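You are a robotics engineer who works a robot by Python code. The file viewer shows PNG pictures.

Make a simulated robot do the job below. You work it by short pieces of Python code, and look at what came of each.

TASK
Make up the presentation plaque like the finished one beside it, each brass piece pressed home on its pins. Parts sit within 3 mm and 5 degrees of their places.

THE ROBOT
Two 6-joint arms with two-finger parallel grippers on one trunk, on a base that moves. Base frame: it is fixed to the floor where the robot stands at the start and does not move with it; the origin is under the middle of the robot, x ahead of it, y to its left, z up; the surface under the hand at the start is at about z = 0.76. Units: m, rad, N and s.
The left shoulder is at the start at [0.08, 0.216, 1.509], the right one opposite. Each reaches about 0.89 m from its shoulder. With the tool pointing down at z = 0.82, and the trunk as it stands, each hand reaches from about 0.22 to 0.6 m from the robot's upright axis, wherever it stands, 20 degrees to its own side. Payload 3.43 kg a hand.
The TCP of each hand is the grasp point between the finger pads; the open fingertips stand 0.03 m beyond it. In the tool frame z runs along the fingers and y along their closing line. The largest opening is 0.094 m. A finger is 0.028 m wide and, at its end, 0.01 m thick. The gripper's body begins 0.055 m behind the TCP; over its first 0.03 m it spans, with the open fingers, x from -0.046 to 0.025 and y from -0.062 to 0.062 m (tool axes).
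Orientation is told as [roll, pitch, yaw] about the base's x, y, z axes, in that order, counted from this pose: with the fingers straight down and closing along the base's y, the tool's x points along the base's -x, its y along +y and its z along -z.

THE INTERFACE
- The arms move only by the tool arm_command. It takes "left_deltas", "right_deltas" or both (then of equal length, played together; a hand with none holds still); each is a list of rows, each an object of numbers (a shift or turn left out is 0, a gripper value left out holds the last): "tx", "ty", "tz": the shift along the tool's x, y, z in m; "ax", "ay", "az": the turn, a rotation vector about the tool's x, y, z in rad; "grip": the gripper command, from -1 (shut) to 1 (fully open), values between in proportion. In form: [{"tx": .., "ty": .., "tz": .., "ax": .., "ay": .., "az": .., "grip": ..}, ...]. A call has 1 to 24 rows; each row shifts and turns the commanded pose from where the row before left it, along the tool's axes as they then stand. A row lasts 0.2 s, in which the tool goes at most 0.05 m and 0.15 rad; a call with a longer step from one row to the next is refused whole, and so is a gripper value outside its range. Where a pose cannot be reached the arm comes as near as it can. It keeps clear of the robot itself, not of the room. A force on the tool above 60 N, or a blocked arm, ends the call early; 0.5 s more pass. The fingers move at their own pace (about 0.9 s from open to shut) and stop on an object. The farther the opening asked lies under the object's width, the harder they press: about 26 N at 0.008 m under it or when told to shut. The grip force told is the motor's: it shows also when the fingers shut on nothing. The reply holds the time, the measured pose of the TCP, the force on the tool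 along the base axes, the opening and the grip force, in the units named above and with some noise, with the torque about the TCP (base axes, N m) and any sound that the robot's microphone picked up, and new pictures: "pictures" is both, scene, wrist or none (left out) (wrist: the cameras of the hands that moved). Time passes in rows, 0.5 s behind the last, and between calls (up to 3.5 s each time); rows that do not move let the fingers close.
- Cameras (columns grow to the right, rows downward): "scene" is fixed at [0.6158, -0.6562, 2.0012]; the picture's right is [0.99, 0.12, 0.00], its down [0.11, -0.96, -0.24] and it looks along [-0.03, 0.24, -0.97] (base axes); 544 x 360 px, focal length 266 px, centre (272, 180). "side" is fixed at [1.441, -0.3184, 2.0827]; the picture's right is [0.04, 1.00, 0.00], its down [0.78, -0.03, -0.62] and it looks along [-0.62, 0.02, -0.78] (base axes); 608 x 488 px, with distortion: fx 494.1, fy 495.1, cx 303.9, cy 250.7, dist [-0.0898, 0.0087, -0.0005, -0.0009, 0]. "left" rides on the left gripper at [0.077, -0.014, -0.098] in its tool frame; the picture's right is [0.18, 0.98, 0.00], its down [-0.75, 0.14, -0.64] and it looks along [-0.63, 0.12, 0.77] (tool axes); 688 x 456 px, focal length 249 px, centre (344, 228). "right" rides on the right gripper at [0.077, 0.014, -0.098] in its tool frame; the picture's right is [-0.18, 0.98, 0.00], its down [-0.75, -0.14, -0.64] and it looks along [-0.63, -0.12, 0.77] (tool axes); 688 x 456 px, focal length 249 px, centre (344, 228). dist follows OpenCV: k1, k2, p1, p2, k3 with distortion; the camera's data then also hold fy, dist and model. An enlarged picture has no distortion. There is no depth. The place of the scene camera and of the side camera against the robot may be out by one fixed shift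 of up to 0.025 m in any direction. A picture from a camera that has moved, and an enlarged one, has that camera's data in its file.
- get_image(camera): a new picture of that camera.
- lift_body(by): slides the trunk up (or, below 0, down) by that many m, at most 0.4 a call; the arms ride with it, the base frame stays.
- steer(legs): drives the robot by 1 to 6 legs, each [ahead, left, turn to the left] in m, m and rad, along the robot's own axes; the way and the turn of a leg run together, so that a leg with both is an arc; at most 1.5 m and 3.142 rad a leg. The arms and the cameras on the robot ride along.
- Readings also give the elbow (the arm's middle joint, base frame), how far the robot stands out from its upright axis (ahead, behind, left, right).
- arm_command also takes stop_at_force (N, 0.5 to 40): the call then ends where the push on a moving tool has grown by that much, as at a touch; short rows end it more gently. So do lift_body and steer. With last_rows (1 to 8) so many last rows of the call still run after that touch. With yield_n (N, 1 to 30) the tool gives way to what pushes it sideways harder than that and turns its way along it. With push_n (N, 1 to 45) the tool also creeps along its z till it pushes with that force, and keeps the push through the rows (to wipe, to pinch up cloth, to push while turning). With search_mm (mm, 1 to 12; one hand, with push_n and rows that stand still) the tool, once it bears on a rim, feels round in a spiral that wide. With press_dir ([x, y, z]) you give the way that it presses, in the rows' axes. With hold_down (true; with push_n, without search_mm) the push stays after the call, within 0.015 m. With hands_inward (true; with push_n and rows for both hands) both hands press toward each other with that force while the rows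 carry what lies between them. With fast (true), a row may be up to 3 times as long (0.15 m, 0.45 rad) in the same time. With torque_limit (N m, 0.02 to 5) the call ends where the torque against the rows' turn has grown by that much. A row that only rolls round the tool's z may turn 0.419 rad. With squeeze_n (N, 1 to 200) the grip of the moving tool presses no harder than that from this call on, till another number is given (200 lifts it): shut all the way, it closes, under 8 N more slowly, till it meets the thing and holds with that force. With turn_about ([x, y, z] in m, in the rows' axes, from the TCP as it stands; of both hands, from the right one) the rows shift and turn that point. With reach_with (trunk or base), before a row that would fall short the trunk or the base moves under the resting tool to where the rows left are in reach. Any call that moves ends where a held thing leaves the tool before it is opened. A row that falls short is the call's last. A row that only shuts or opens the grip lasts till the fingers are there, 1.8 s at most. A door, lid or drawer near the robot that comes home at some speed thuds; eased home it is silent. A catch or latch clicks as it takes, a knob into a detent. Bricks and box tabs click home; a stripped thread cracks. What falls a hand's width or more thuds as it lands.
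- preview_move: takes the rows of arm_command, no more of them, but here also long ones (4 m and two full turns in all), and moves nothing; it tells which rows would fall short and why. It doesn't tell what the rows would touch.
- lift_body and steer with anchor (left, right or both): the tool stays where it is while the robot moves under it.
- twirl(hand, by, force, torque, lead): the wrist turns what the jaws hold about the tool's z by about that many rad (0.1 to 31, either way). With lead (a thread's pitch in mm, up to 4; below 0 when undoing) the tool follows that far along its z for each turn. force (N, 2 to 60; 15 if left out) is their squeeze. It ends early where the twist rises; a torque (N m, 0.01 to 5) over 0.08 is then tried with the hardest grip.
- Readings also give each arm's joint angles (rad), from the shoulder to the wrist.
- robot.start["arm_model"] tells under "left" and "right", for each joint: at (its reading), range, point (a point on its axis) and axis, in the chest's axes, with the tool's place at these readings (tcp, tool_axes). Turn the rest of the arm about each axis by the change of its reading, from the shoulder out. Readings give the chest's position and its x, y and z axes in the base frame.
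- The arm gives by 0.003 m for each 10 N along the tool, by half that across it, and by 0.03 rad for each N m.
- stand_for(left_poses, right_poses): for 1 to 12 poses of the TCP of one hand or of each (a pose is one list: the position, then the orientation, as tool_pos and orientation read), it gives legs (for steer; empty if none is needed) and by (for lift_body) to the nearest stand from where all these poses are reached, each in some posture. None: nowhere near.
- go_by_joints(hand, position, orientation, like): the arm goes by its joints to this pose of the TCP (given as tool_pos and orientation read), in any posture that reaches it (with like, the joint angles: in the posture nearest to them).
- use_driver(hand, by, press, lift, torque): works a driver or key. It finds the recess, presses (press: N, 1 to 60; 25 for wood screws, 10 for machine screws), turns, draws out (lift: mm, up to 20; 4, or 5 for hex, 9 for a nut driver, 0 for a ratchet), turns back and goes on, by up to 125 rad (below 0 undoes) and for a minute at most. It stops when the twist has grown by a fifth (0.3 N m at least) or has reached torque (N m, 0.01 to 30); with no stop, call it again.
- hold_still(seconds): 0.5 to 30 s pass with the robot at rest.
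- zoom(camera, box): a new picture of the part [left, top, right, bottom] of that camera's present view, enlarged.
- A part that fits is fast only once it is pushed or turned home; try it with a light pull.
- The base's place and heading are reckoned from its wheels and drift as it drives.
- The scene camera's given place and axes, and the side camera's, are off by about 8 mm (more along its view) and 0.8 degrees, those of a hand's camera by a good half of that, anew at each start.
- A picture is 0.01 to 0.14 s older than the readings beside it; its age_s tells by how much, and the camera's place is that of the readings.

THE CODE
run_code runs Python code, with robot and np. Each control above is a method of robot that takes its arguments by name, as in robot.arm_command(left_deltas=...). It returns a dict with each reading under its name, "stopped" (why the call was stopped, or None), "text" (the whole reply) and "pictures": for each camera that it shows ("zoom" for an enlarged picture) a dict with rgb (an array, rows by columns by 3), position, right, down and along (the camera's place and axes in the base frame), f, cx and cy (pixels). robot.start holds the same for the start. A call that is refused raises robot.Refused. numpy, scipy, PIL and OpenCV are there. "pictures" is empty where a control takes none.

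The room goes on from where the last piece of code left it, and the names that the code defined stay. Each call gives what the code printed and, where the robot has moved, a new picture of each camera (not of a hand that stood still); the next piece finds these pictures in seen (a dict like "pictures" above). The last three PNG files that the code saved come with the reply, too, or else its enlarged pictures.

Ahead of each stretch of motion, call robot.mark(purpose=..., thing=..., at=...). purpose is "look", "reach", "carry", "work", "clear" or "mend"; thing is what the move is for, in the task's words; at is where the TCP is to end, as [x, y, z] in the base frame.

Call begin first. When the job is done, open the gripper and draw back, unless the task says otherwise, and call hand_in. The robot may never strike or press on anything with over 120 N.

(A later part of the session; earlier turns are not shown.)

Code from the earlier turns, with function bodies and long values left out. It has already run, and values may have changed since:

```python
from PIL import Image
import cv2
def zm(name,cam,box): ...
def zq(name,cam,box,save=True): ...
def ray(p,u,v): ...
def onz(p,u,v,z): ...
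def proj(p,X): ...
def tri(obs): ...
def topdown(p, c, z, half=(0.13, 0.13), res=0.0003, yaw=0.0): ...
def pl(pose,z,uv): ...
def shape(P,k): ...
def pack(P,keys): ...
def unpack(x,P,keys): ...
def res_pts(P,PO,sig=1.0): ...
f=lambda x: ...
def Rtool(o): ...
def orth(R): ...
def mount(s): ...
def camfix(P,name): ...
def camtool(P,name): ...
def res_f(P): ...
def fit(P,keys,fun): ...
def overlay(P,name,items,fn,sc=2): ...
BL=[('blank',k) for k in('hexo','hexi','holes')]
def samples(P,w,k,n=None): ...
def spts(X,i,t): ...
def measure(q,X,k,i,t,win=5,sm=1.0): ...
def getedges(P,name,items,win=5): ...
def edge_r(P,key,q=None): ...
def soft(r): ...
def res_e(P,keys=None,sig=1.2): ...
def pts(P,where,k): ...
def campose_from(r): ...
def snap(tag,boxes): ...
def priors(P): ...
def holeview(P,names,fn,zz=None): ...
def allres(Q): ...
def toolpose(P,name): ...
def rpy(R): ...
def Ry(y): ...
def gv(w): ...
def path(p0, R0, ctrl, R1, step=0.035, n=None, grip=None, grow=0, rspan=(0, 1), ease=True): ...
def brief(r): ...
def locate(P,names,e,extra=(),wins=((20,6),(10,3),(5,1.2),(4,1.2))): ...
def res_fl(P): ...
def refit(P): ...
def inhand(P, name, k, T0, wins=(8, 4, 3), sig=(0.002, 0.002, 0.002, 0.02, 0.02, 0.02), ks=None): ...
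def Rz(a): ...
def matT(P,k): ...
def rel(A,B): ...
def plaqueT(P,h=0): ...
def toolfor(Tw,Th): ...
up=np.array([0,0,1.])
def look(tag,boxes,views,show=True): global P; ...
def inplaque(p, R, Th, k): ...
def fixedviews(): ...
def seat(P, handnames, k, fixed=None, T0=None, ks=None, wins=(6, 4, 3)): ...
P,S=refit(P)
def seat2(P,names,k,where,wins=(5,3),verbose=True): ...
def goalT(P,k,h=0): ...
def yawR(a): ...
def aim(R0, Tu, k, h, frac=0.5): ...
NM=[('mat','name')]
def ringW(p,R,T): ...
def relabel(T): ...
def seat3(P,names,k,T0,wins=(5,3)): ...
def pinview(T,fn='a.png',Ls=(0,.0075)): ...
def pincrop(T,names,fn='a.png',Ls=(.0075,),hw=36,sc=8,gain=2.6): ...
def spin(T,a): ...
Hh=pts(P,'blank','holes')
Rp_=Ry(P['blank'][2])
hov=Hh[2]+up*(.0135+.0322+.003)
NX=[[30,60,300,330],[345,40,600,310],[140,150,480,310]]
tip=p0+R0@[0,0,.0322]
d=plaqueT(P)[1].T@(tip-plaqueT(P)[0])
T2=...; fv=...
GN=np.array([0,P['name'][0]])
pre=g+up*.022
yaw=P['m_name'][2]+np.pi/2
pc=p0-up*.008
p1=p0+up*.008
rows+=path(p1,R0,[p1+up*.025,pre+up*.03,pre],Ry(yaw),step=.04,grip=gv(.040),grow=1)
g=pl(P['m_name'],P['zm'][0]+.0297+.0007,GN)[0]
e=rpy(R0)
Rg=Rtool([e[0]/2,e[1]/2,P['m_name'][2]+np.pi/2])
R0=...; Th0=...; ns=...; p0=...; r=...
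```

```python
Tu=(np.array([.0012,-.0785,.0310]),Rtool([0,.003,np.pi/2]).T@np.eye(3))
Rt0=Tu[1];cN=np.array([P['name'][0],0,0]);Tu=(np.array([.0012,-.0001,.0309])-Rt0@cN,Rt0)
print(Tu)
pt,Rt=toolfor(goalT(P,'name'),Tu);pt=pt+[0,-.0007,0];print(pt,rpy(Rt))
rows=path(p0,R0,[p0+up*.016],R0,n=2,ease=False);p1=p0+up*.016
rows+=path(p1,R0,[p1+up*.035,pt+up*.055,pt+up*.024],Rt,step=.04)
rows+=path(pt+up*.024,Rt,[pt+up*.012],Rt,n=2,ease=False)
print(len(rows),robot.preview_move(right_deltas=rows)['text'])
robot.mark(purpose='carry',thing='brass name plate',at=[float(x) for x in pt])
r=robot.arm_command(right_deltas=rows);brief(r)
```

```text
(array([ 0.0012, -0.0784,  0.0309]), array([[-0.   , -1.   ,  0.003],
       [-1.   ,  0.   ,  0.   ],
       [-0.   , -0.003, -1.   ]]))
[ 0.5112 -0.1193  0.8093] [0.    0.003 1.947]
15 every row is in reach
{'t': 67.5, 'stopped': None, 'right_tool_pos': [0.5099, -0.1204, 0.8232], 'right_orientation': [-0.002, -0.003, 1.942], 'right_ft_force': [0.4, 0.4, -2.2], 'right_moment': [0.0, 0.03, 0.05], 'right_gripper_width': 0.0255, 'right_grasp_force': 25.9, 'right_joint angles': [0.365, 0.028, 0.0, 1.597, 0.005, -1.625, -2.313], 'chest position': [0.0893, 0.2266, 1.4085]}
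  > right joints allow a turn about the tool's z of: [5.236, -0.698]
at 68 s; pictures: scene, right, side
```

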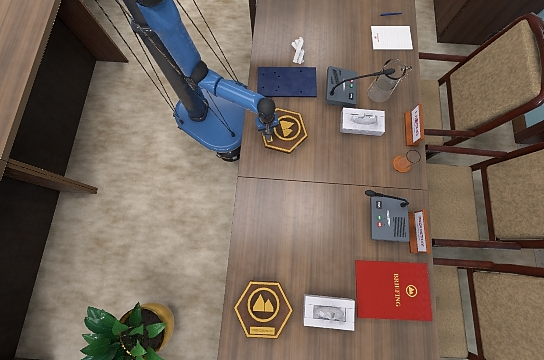

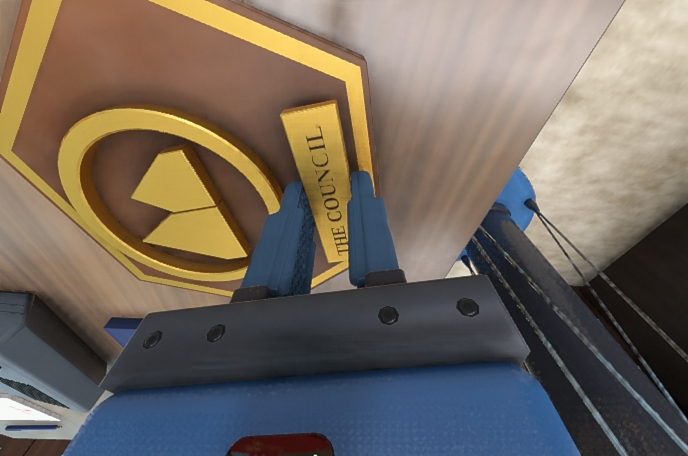

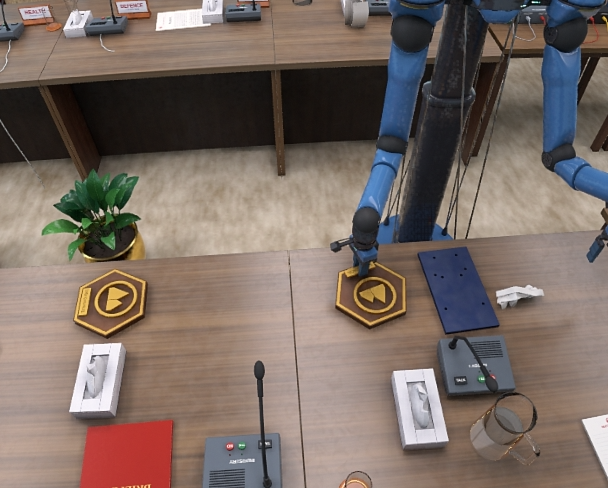

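```python
PX=[[0,0,240,300],[150,0,385,175],[265,85,395,280]]
ns,p0,R0=look('H',PX,[BL,BL,[]])
Th=inhand(P,ns[2],'name',Th0,wins=(4,3),sig=(.002,.002,.0005,.01,.01,.03));print(Th)
inplaque(p0,R0,Tu,'name');inplaque(p0,R0,Th,'name')
fv=fixedviews();T2=seat3(P,fv+ns,'name',ringW(p0,R0,Tu),wins=(4,3))
zq('sd_m4','side',[410,240,500,295],False)
m=P['m_name'];im=topdown(camfix(P,'sd_m4'),pl(m,0,GN)[0],P['zm'][0]-.0003,half=(.06,.02),res=.0001,yaw=m[2]).copy()
im=np.clip(im*2.,0,255).astype(np.uint8)
for h in shape(P,'holes')[:2]:
    c=(np.array([h[0],-(h[1]-GN[1])])/.0001+[599.5,199.5])*16;cv2.circle(im,tuple(c.astype(int)),45*16,(0,255,0),1,cv2.LINE_AA,4)
Image.fromarray(im).save('a.png')
```

```text
e_H [-0.0005  0.0004 -0.0004 -0.      0.002   0.0015] r_H_0 hexo 46 0.05 0.16 | r_H_0 hexi 51 0.05 0.11 | r_H_1 hexo 14 0.28 0.15 | r_H_1 hexi 17 0.25 0.03
tool [ 0.5109 -0.1207  0.8211] [-0.0029 -0.0034  1.9495]
inhand name [ 0.      0.0004 -0.0001  0.0002  0.0043 -0.0053] 34 -0.08 0.66
(array([ 0.0009, -0.0782,  0.0309]), array([[-0.0035, -1.    ,  0.0022],
       [-1.    ,  0.0035, -0.0038],
       [ 0.0038, -0.0022, -1.    ]]))
pins u,v,h (mm) [[1.64, -0.63, 13.0], [1.64, -0.44, 12.51]]
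pins u,v,h (mm) [[1.58, -0.98, 13.3], [1.58, -0.53, 12.88]]
pins u,v,h (mm) [[1.98, -0.96, 13.65], [1.98, -0.82, 14.11]]
  deg about v,-u,z [-0.35 -1.07  0.1 ] [(25, np.float64(0.65)), (10, np.float64(0.08)), (21, np.float64(0.68)), (14, np.float64(0.72)), (19, np.float64(0.45))]
at 68 s; pictures: ih.png, sd.png, a.png
```

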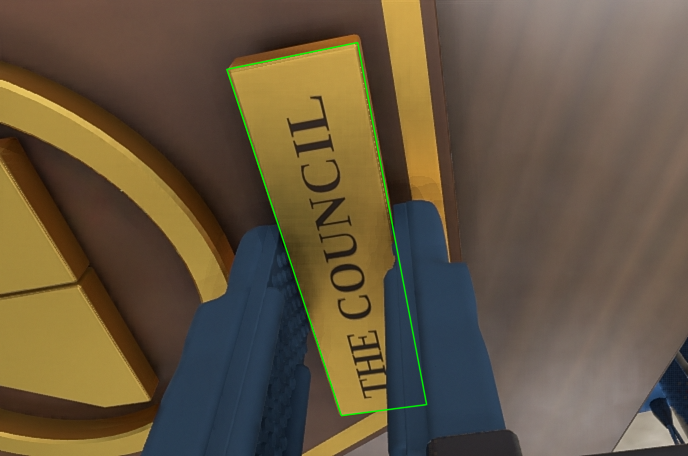

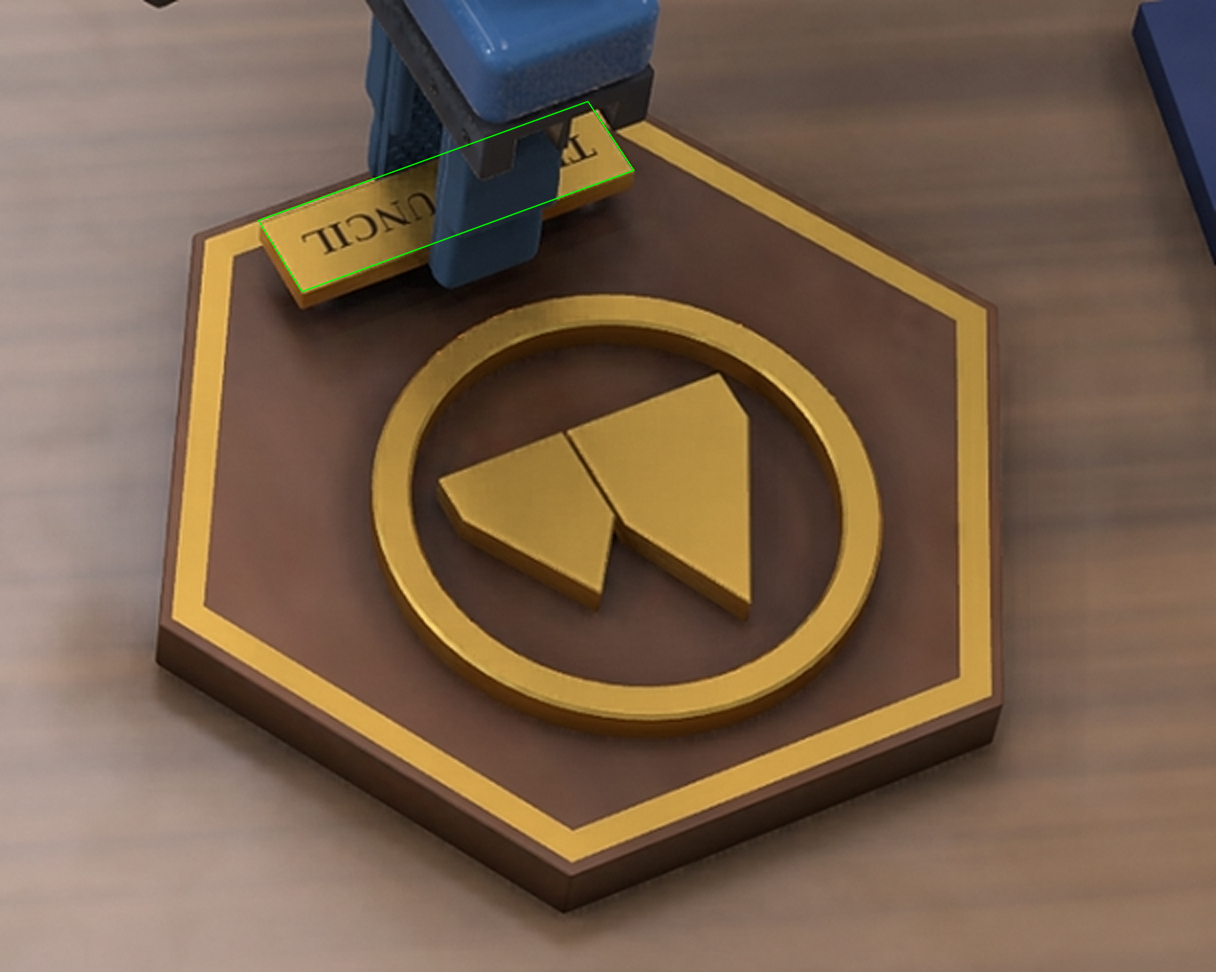

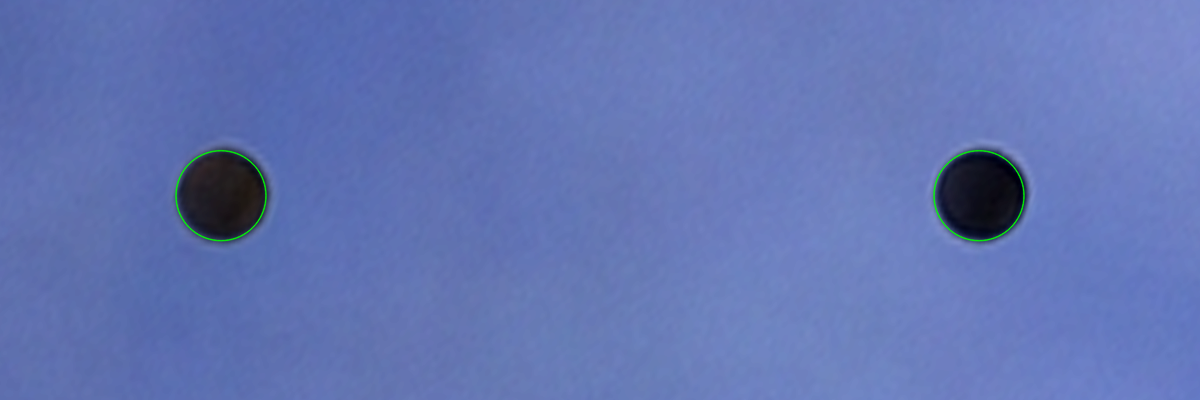

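```python
Tu=(Tu[0]+[.00015,.0001,0],Tu[1])
pa,Ra=aim(R0,Tu,'name',.0088)
r=robot.arm_command(right_deltas=path(p0,R0,[pa],Ra,n=2),stop_at_force=4);brief(r)
ns,p0,R0=look('I',PX,[BL,BL,[]])
inplaque(p0,R0,Tu,'name')
pa,Ra=aim(R0,Tu,'name',0,frac=0);err=(pa-p0)[:2];print('err',err*1000)
if np.linalg.norm(err)<.0009:
    rows=path(p0,R0,[p0+[err[0]*.7,err[1]*.7,-.002]],R0,n=1,ease=False)+[{'tz':.003}]*3
    r=robot.arm_command(right_deltas=rows,stop_at_force=7);brief(r)
    ns,p0,R0=look('J',PX,[BL,BL,[]])
    inplaque(p0,R0,Tu,'name')
```

```text
{'t': 68.5, 'stopped': None, 'right_tool_pos': [0.5099, -0.1189, 0.8187], 'right_orientation': [0.0, -0.003, 1.942], 'right_ft_force': [-0.7, -0.3, -2.2], 'right_moment': [-0.03, 0.01, 0.04], 'right_gripper_width': 0.0255, 'right_grasp_force': 25.9, 'right_joint angles': [0.358, 0.028, 0.0, 1.587, 0.003, -1.616, -2.306], 'chest position': [0.0891, 0.2264, 1.4085]}
  > right joints allow a turn about the tool's z of: [5.236, -0.698]
e_I [ 0.0004  0.0007 -0.0005  0.0012  0.001   0.0018] r_I_0 hexo 41 0.03 0.13 | r_I_0 hexi 49 0.06 0.12 | r_I_1 hexo 13 0.30 0.19 | r_I_1 hexi 16 0.22 0.05
tool [ 0.5112 -0.1186  0.8176] [-0.0009 -0.0031  1.9498]
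pins u,v,h (mm) [[-0.04, 0.27, 9.46], [-0.04, 0.48, 9.0]]
err [ 0.0393 -0.0312]
{'t': 69.7, 'stopped': "stopped in row 3 (right hand): the force on the tool changed by as much as was asked; the commanded pose now lies on the row's line, as far along as the tool got", 'right_tool_pos': [0.5093, -0.1189, 0.8156], 'right_orientation': [0.003, -0.003, 1.942], 'right_ft_force': [-0.5, 0.6, -4.9], 'right_moment': [0.05, -0.02, -0.06], 'right_gripper_width': 0.0255, 'right_grasp_force': 26.2, 'right_joint angles': [0.356, 0.026, 0.0, 1.578, 0.002, -1.604, -2.302], 'chest position': [0.0893, 0.2265, 1.4084]}
  > right joints allow a turn about the tool's z of: [5.236, -0.698]
  > stopped in row 3 (right hand): the force on the tool changed by as much as was asked; the commanded pose now lies on the row's line, as far along as the tool got
e_J [0.0017 0.0005 0.0002 0.0006 0.0001 0.0028] r_J_0 hexo 36 0.01 0.14 | r_J_0 hexi 42 0.00 0.17 | r_J_1 hexo 13 0.32 0.27 | r_J_1 hexi 15 0.32 0.17
tool [ 0.5112 -0.1183  0.8139] [ 0.0012 -0.0017  1.9489]
pins u,v,h (mm) [[-0.26, 0.34, 5.74], [-0.26, 0.49, 5.38]]
at 70 s; pictures: scene, right, side, 267_zoom.png, 268_zoom.png, 269_zoom.png
```

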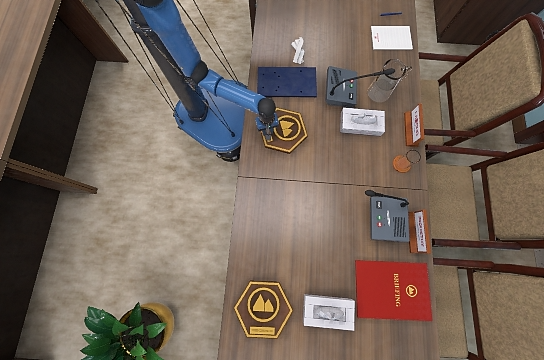

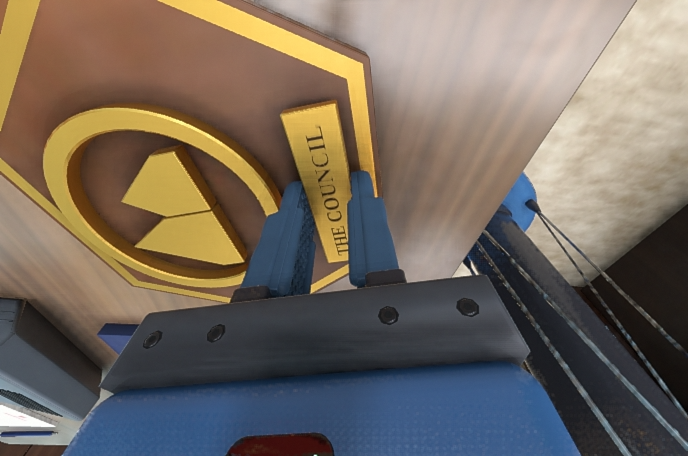

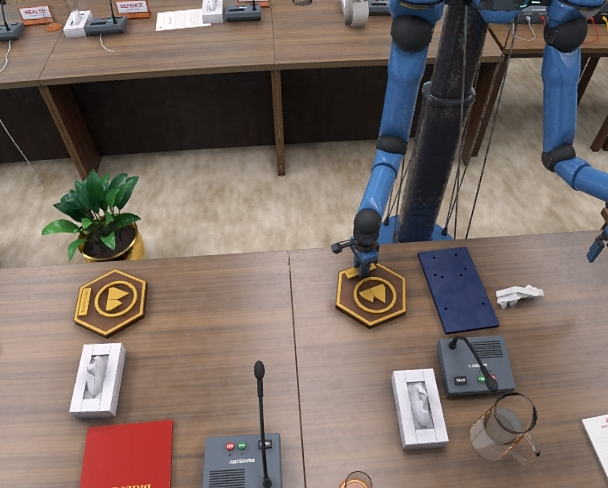

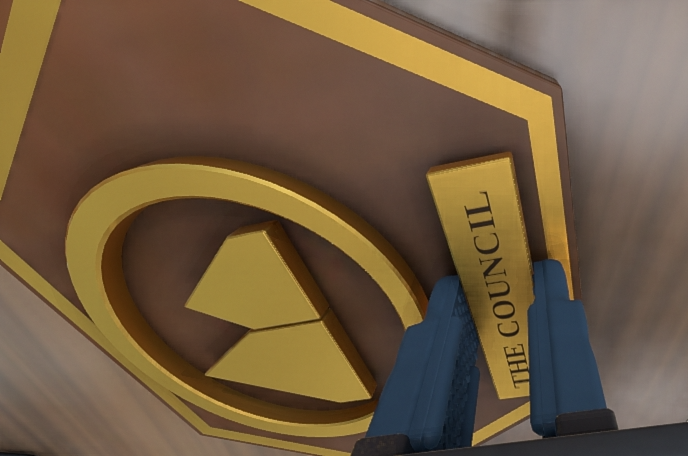

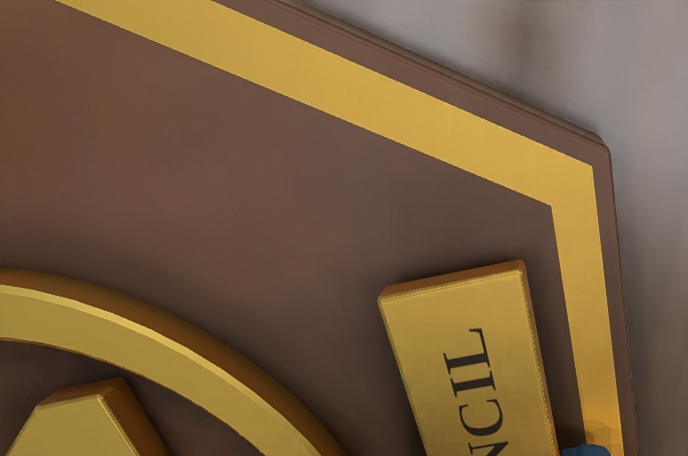

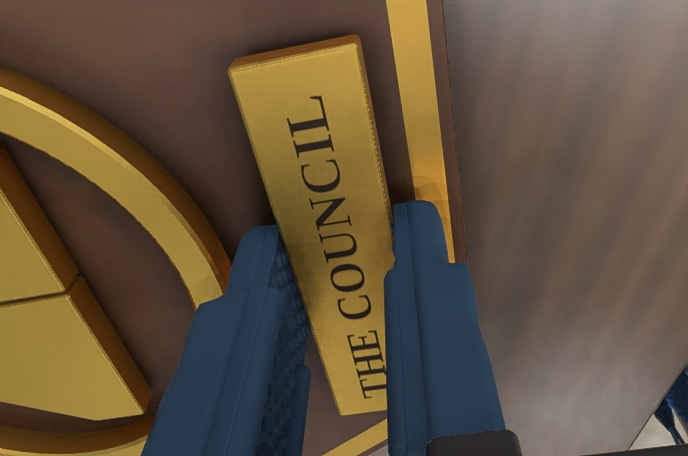

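```python
robot.mark(purpose='work',thing='brass name plate',at=[float(x) for x in pt])
r=robot.arm_command(right_deltas=[{'tz':0.0}]*8,push_n=24);brief(r)
ns,p0,R0=look('K',PX,[BL,BL,[]])
Th=inhand(P,ns[2],'name',Th0,wins=(8,4,3),sig=(.002,.002,.001,.02,.02,.01));print(Th[0])
inplaque(p0,R0,Tu,'name');inplaque(p0,R0,Th,'name')
fv=fixedviews();T2=seat3(P,fv+ns,'name',ringW(p0,R0,Tu),wins=(4,3))
```

```text
{'t': 71.4, 'stopped': None, 'right_tool_pos': [0.5102, -0.1186, 0.8101], 'right_orientation': [0.0, 0.004, 1.939], 'right_ft_force': [-6.0, -1.4, 21.5], 'right_moment': [0.03, 0.2, -0.03], 'right_gripper_width': 0.0255, 'right_grasp_force': 26.0, 'right_joint angles': [0.354, 0.035, 0.0, 1.545, -0.002, -1.58, -2.3], 'chest position': [0.0865, 0.2287, 1.4085]}
  > right joints allow a turn about the tool's z of: [5.236, -0.698]
  > heard: snap
e_K [ 0.0012  0.0004 -0.0005 -0.0001  0.0003  0.003 ] r_K_0 hexo 30 -0.00 0.15 | r_K_0 hexi 35 0.05 0.23 | r_K_1 hexo 13 0.29 0.28 | r_K_1 hexi 15 0.34 0.22
tool [ 0.5113 -0.1185  0.8086] [0.0002 0.0028 1.947 ]
inhand name [ 0.0004  0.0007 -0.0011  0.0085  0.0117 -0.0019] 38 -0.06 0.45
[ 0.0016 -0.078   0.0292]
pins u,v,h (mm) [[0.14, 0.43, 0.23], [0.14, 0.43, 0.22]]
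pins u,v,h (mm) [[0.35, 0.08, 1.31], [0.35, 0.09, 1.91]]
pins u,v,h (mm) [[0.2, 0.19, 1.02], [0.2, 0.33, 1.2]]
  deg about v,-u,z [-0.14 -0.78  0.1 ] [(25, np.float64(0.33)), (10, np.float64(0.04)), (22, np.float64(0.4)), (14, np.float64(0.7)), (21, np.float64(0.47))]
at 71 s; pictures: scene, right, side, ih.png, sd.png
```

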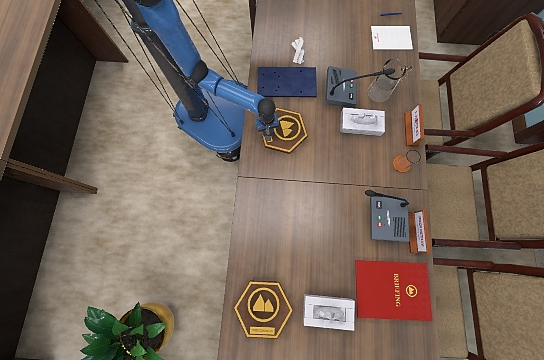

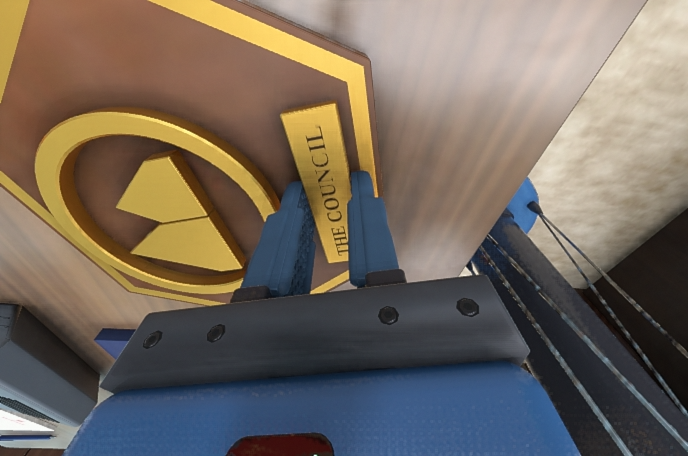

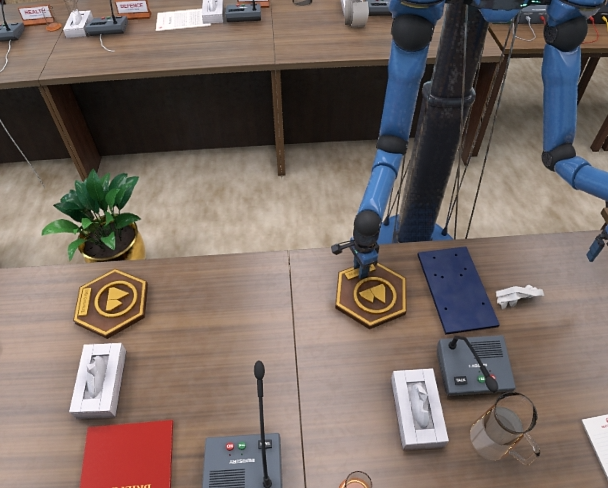

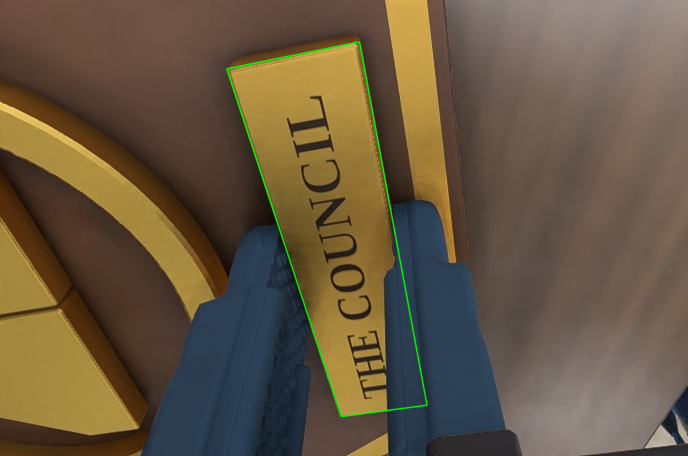

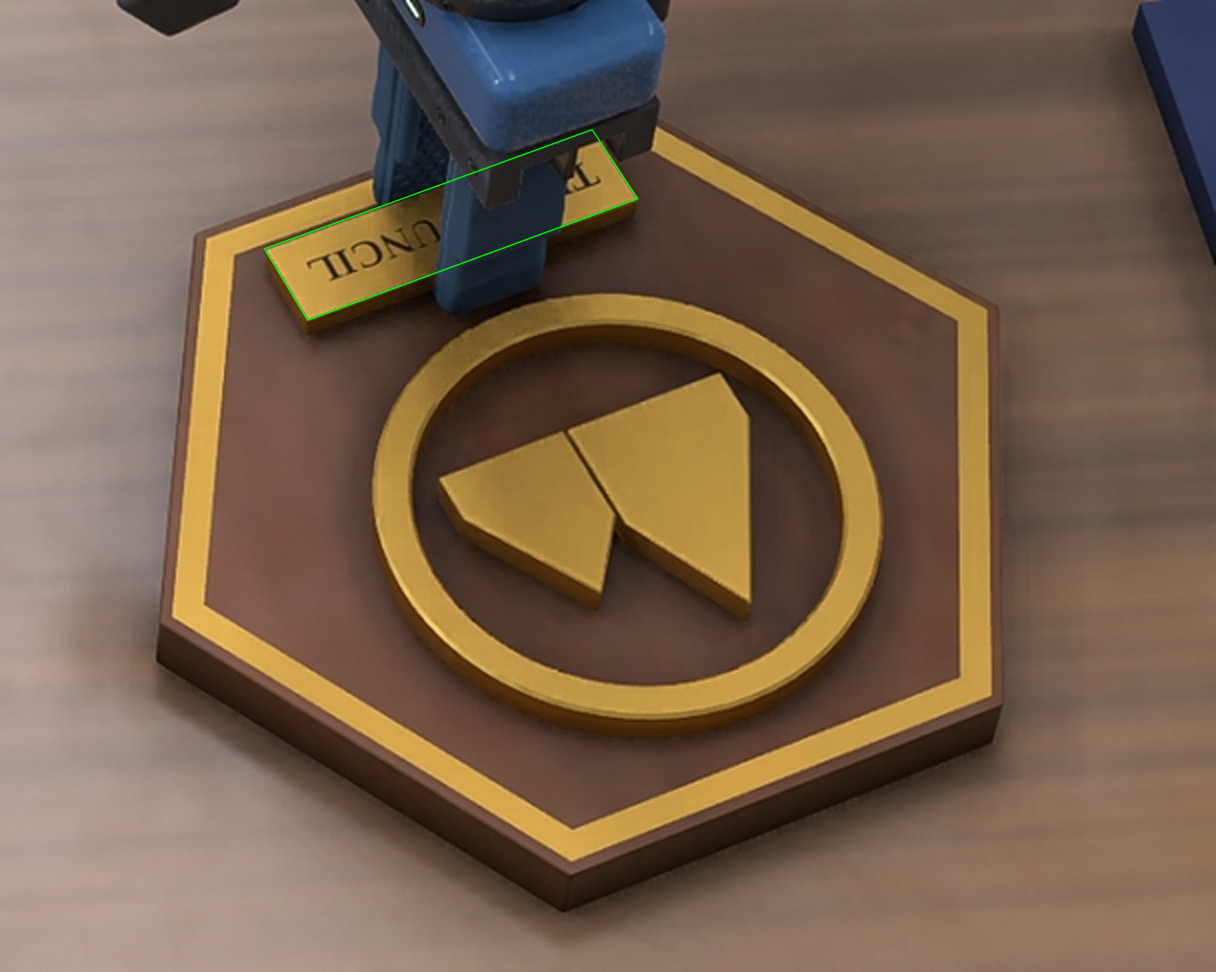

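```python
r=robot.arm_command(right_deltas=[{'tz':0.0}]*3,push_n=1);brief(r)
z0=r['right_tool_pos'][2]
r=robot.arm_command(right_deltas=[{'tz':-0.0015},{'tz':0.0},{'tz':0.0}]);brief(r)
if r['right_ft_force'][2]<-2.8 and abs(r['right_tool_pos'][2]-z0)<.0006:
    end=np.array([.44,-.13,.91])
    robot.mark(purpose='clear',thing='brass name plate',at=[float(x) for x in end])
    r=robot.arm_command(right_deltas=[{'grip':gv(.033)}]);brief(r)
    p1=p0+up*.02
    rows=path(p0,R0,[p1],R0,n=2,ease=False)+path(p1,R0,[p1+up*.05,end],R0,step=.035,grip=1,grow=0)
    print(robot.preview_move(right_deltas=rows)['text'])
    r=robot.arm_command(right_deltas=rows);brief(r)
```

```text
{'t': 72.2, 'stopped': None, 'right_tool_pos': [0.5102, -0.1186, 0.8102], 'right_orientation': [0.0, 0.004, 1.939], 'right_ft_force': [-2.5, -1.4, -0.8], 'right_moment': [-0.22, -0.04, -0.05], 'right_gripper_width': 0.0255, 'right_grasp_force': 25.9, 'right_joint angles': [0.354, 0.028, 0.0, 1.559, -0.002, -1.585, -2.299], 'chest position': [0.0895, 0.2276, 1.4077]}
  > right joints allow a turn about the tool's z of: [5.236, -0.698]
{'t': 72.9, 'stopped': None, 'right_tool_pos': [0.5102, -0.1186, 0.8102], 'right_orientation': [0.0, 0.004, 1.939], 'right_ft_force': [0.0, -0.2, -3.3], 'right_moment': [-0.19, -0.05, -0.02], 'right_gripper_width': 0.0255, 'right_grasp_force': 26.1, 'right_joint angles': [0.353, 0.026, 0.0, 1.56, -0.003, -1.585, -2.299], 'chest position': [0.0887, 0.2253, 1.4094]}
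  > right joints allow a turn about the tool's z of: [5.236, -0.698]
{'t': 73.9, 'stopped': None, 'right_tool_pos': [0.5094, -0.1186, 0.81], 'right_orientation': [0.0, 0.004, 1.939], 'right_ft_force': [-0.1, 1.1, 0.3], 'right_moment': [-0.01, -0.01, 0.02], 'right_gripper_width': 0.0326, 'right_grasp_force': 0.0, 'right_joint angles': [0.353, 0.024, 0.0, 1.564, -0.002, -1.587, -2.299], 'chest position': [0.0887, 0.2258, 1.4094]}
  > right joints allow a turn about the tool's z of: [5.236, -0.698]
every row is in reach
{'t': 75.9, 'stopped': None, 'right_tool_pos': [0.4375, -0.1289, 0.9131], 'right_orientation': [0.006, 0.003, 1.941], 'right_ft_force': [-0.1, 0.9, -0.3], 'right_moment': [-0.02, 0.0, 0.0], 'right_gripper_width': 0.0939, 'right_grasp_force': 0.1, 'right_joint angles': [0.468, -0.119, 0.0, 2.042, -0.007, -1.923, -2.416], 'chest position': [0.0896, 0.2263, 1.4084]}
  > right joints allow a turn about the tool's z of: [5.411, -0.524]
at 76 s; pictures: scene, right, side
```

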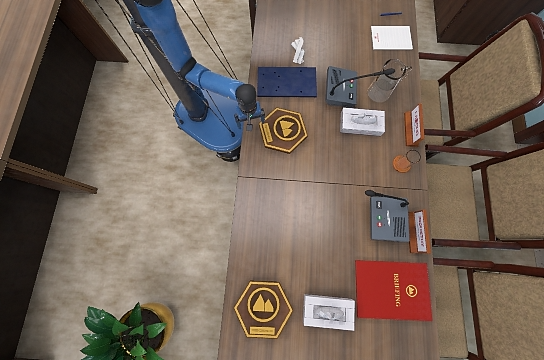

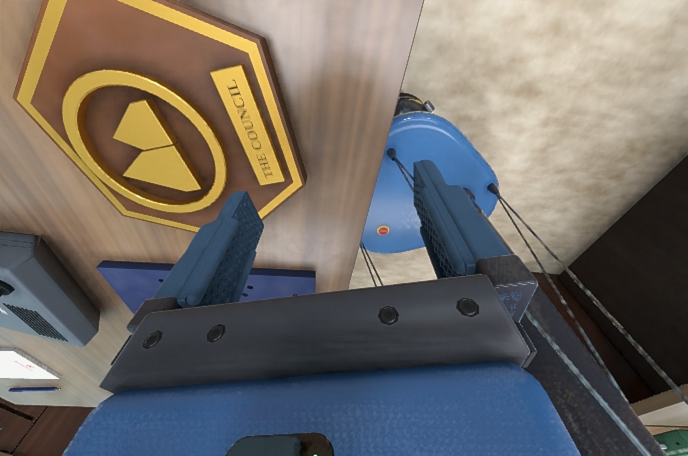

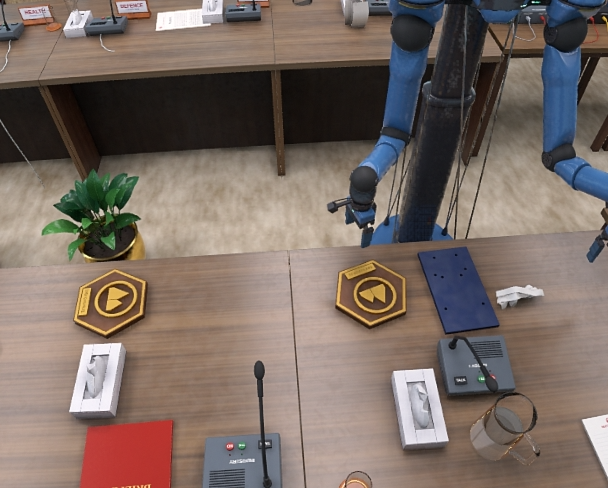

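```python
fv=fixedviews()
for k in('big','small','name','ring'):
    seat2(P,['sd_fin','sc_fin5'],k,'fin');seat2(P,fv,k,'blank',wins=(5,3,2))
zq('sc_fin9','scene',[215,275,314,343],False)
a=topdown(camfix(P,'sc_fin9'),P['fin'],P['zp'][0]+.005,half=(.13,.12),res=.0004,yaw=P['fin'][2])
b=topdown(camfix(P,fv[1]),P['blank'],P['zp'][0]+.005,half=(.13,.12),res=.0004,yaw=P['blank'][2])
Image.fromarray(np.hstack([a,b])).save('a.png')
zq('r_end','right',[10,0,320,240])
```

```text
fin big pins u,v,h [[0.45, 0.31, 0.98], [0.38, 0.38, 1.21]] deg [-0.82  0.23  0.17] [45, 45]
blank big pins u,v,h [[0.77, 0.66, 0.82], [0.75, 0.67, 1.16]] deg [-1.07  0.18  0.02] [45, 45]
fin small pins u,v,h [[0.38, 0.3, 0.8], [0.42, 0.38, 1.14]] deg [-1.18 -0.38  0.21] [45, 45]
blank small pins u,v,h [[0.54, 0.44, 0.72], [0.61, 0.58, 1.19]] deg [-1.63 -0.51  0.4 ] [45, 45]
fin name pins u,v,h [[-0.08, 0.35, 0.89], [-0.08, 0.65, 1.28]] deg [-0.29 -0.9   0.23] [36, 36]
blank name pins u,v,h [[0.02, 0.46, 0.59], [0.02, 0.58, 1.02]] deg [-0.32 -1.3   0.09] [36, 34]
fin ring pins u,v,h [[-0.06, 0.24, 0.75], [-0.06, 0.24, 0.87]] deg [ 0.06 -0.06  0.  ] [72, 72, 72, 72]
blank ring pins u,v,h [[0.1, 0.39, 0.7], [0.1, 0.39, 0.92]] deg [ 0.02 -0.1   0.  ] [72, 72, 72, 72]
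at 76 s; pictures: a.png, r_end.png
```

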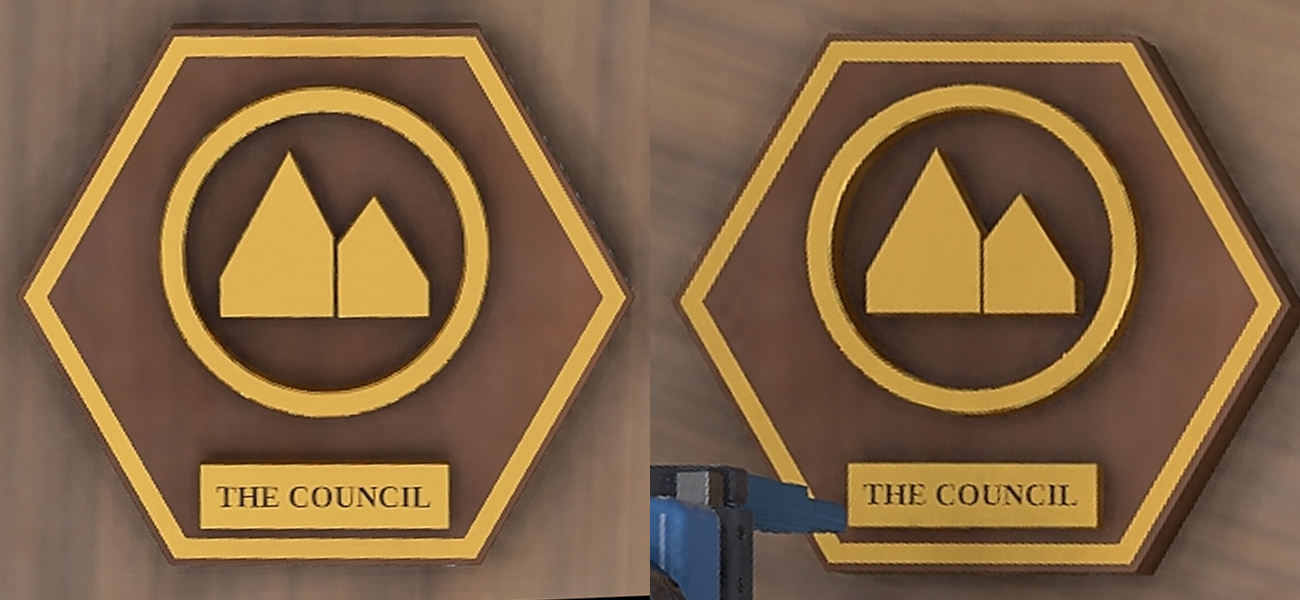

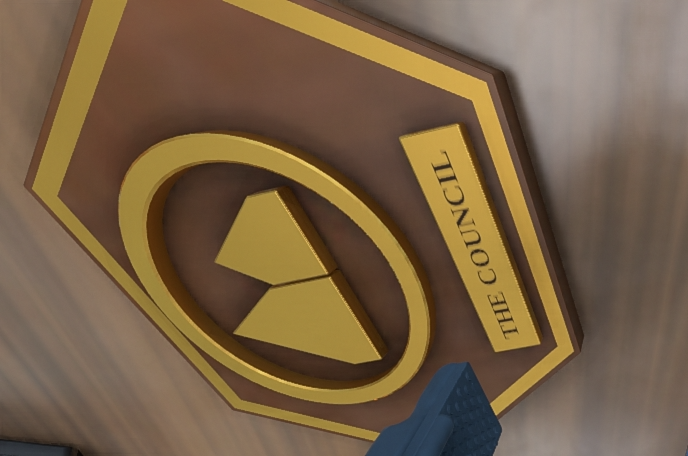

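Request:
hand_in()

```text
Handed in.
```

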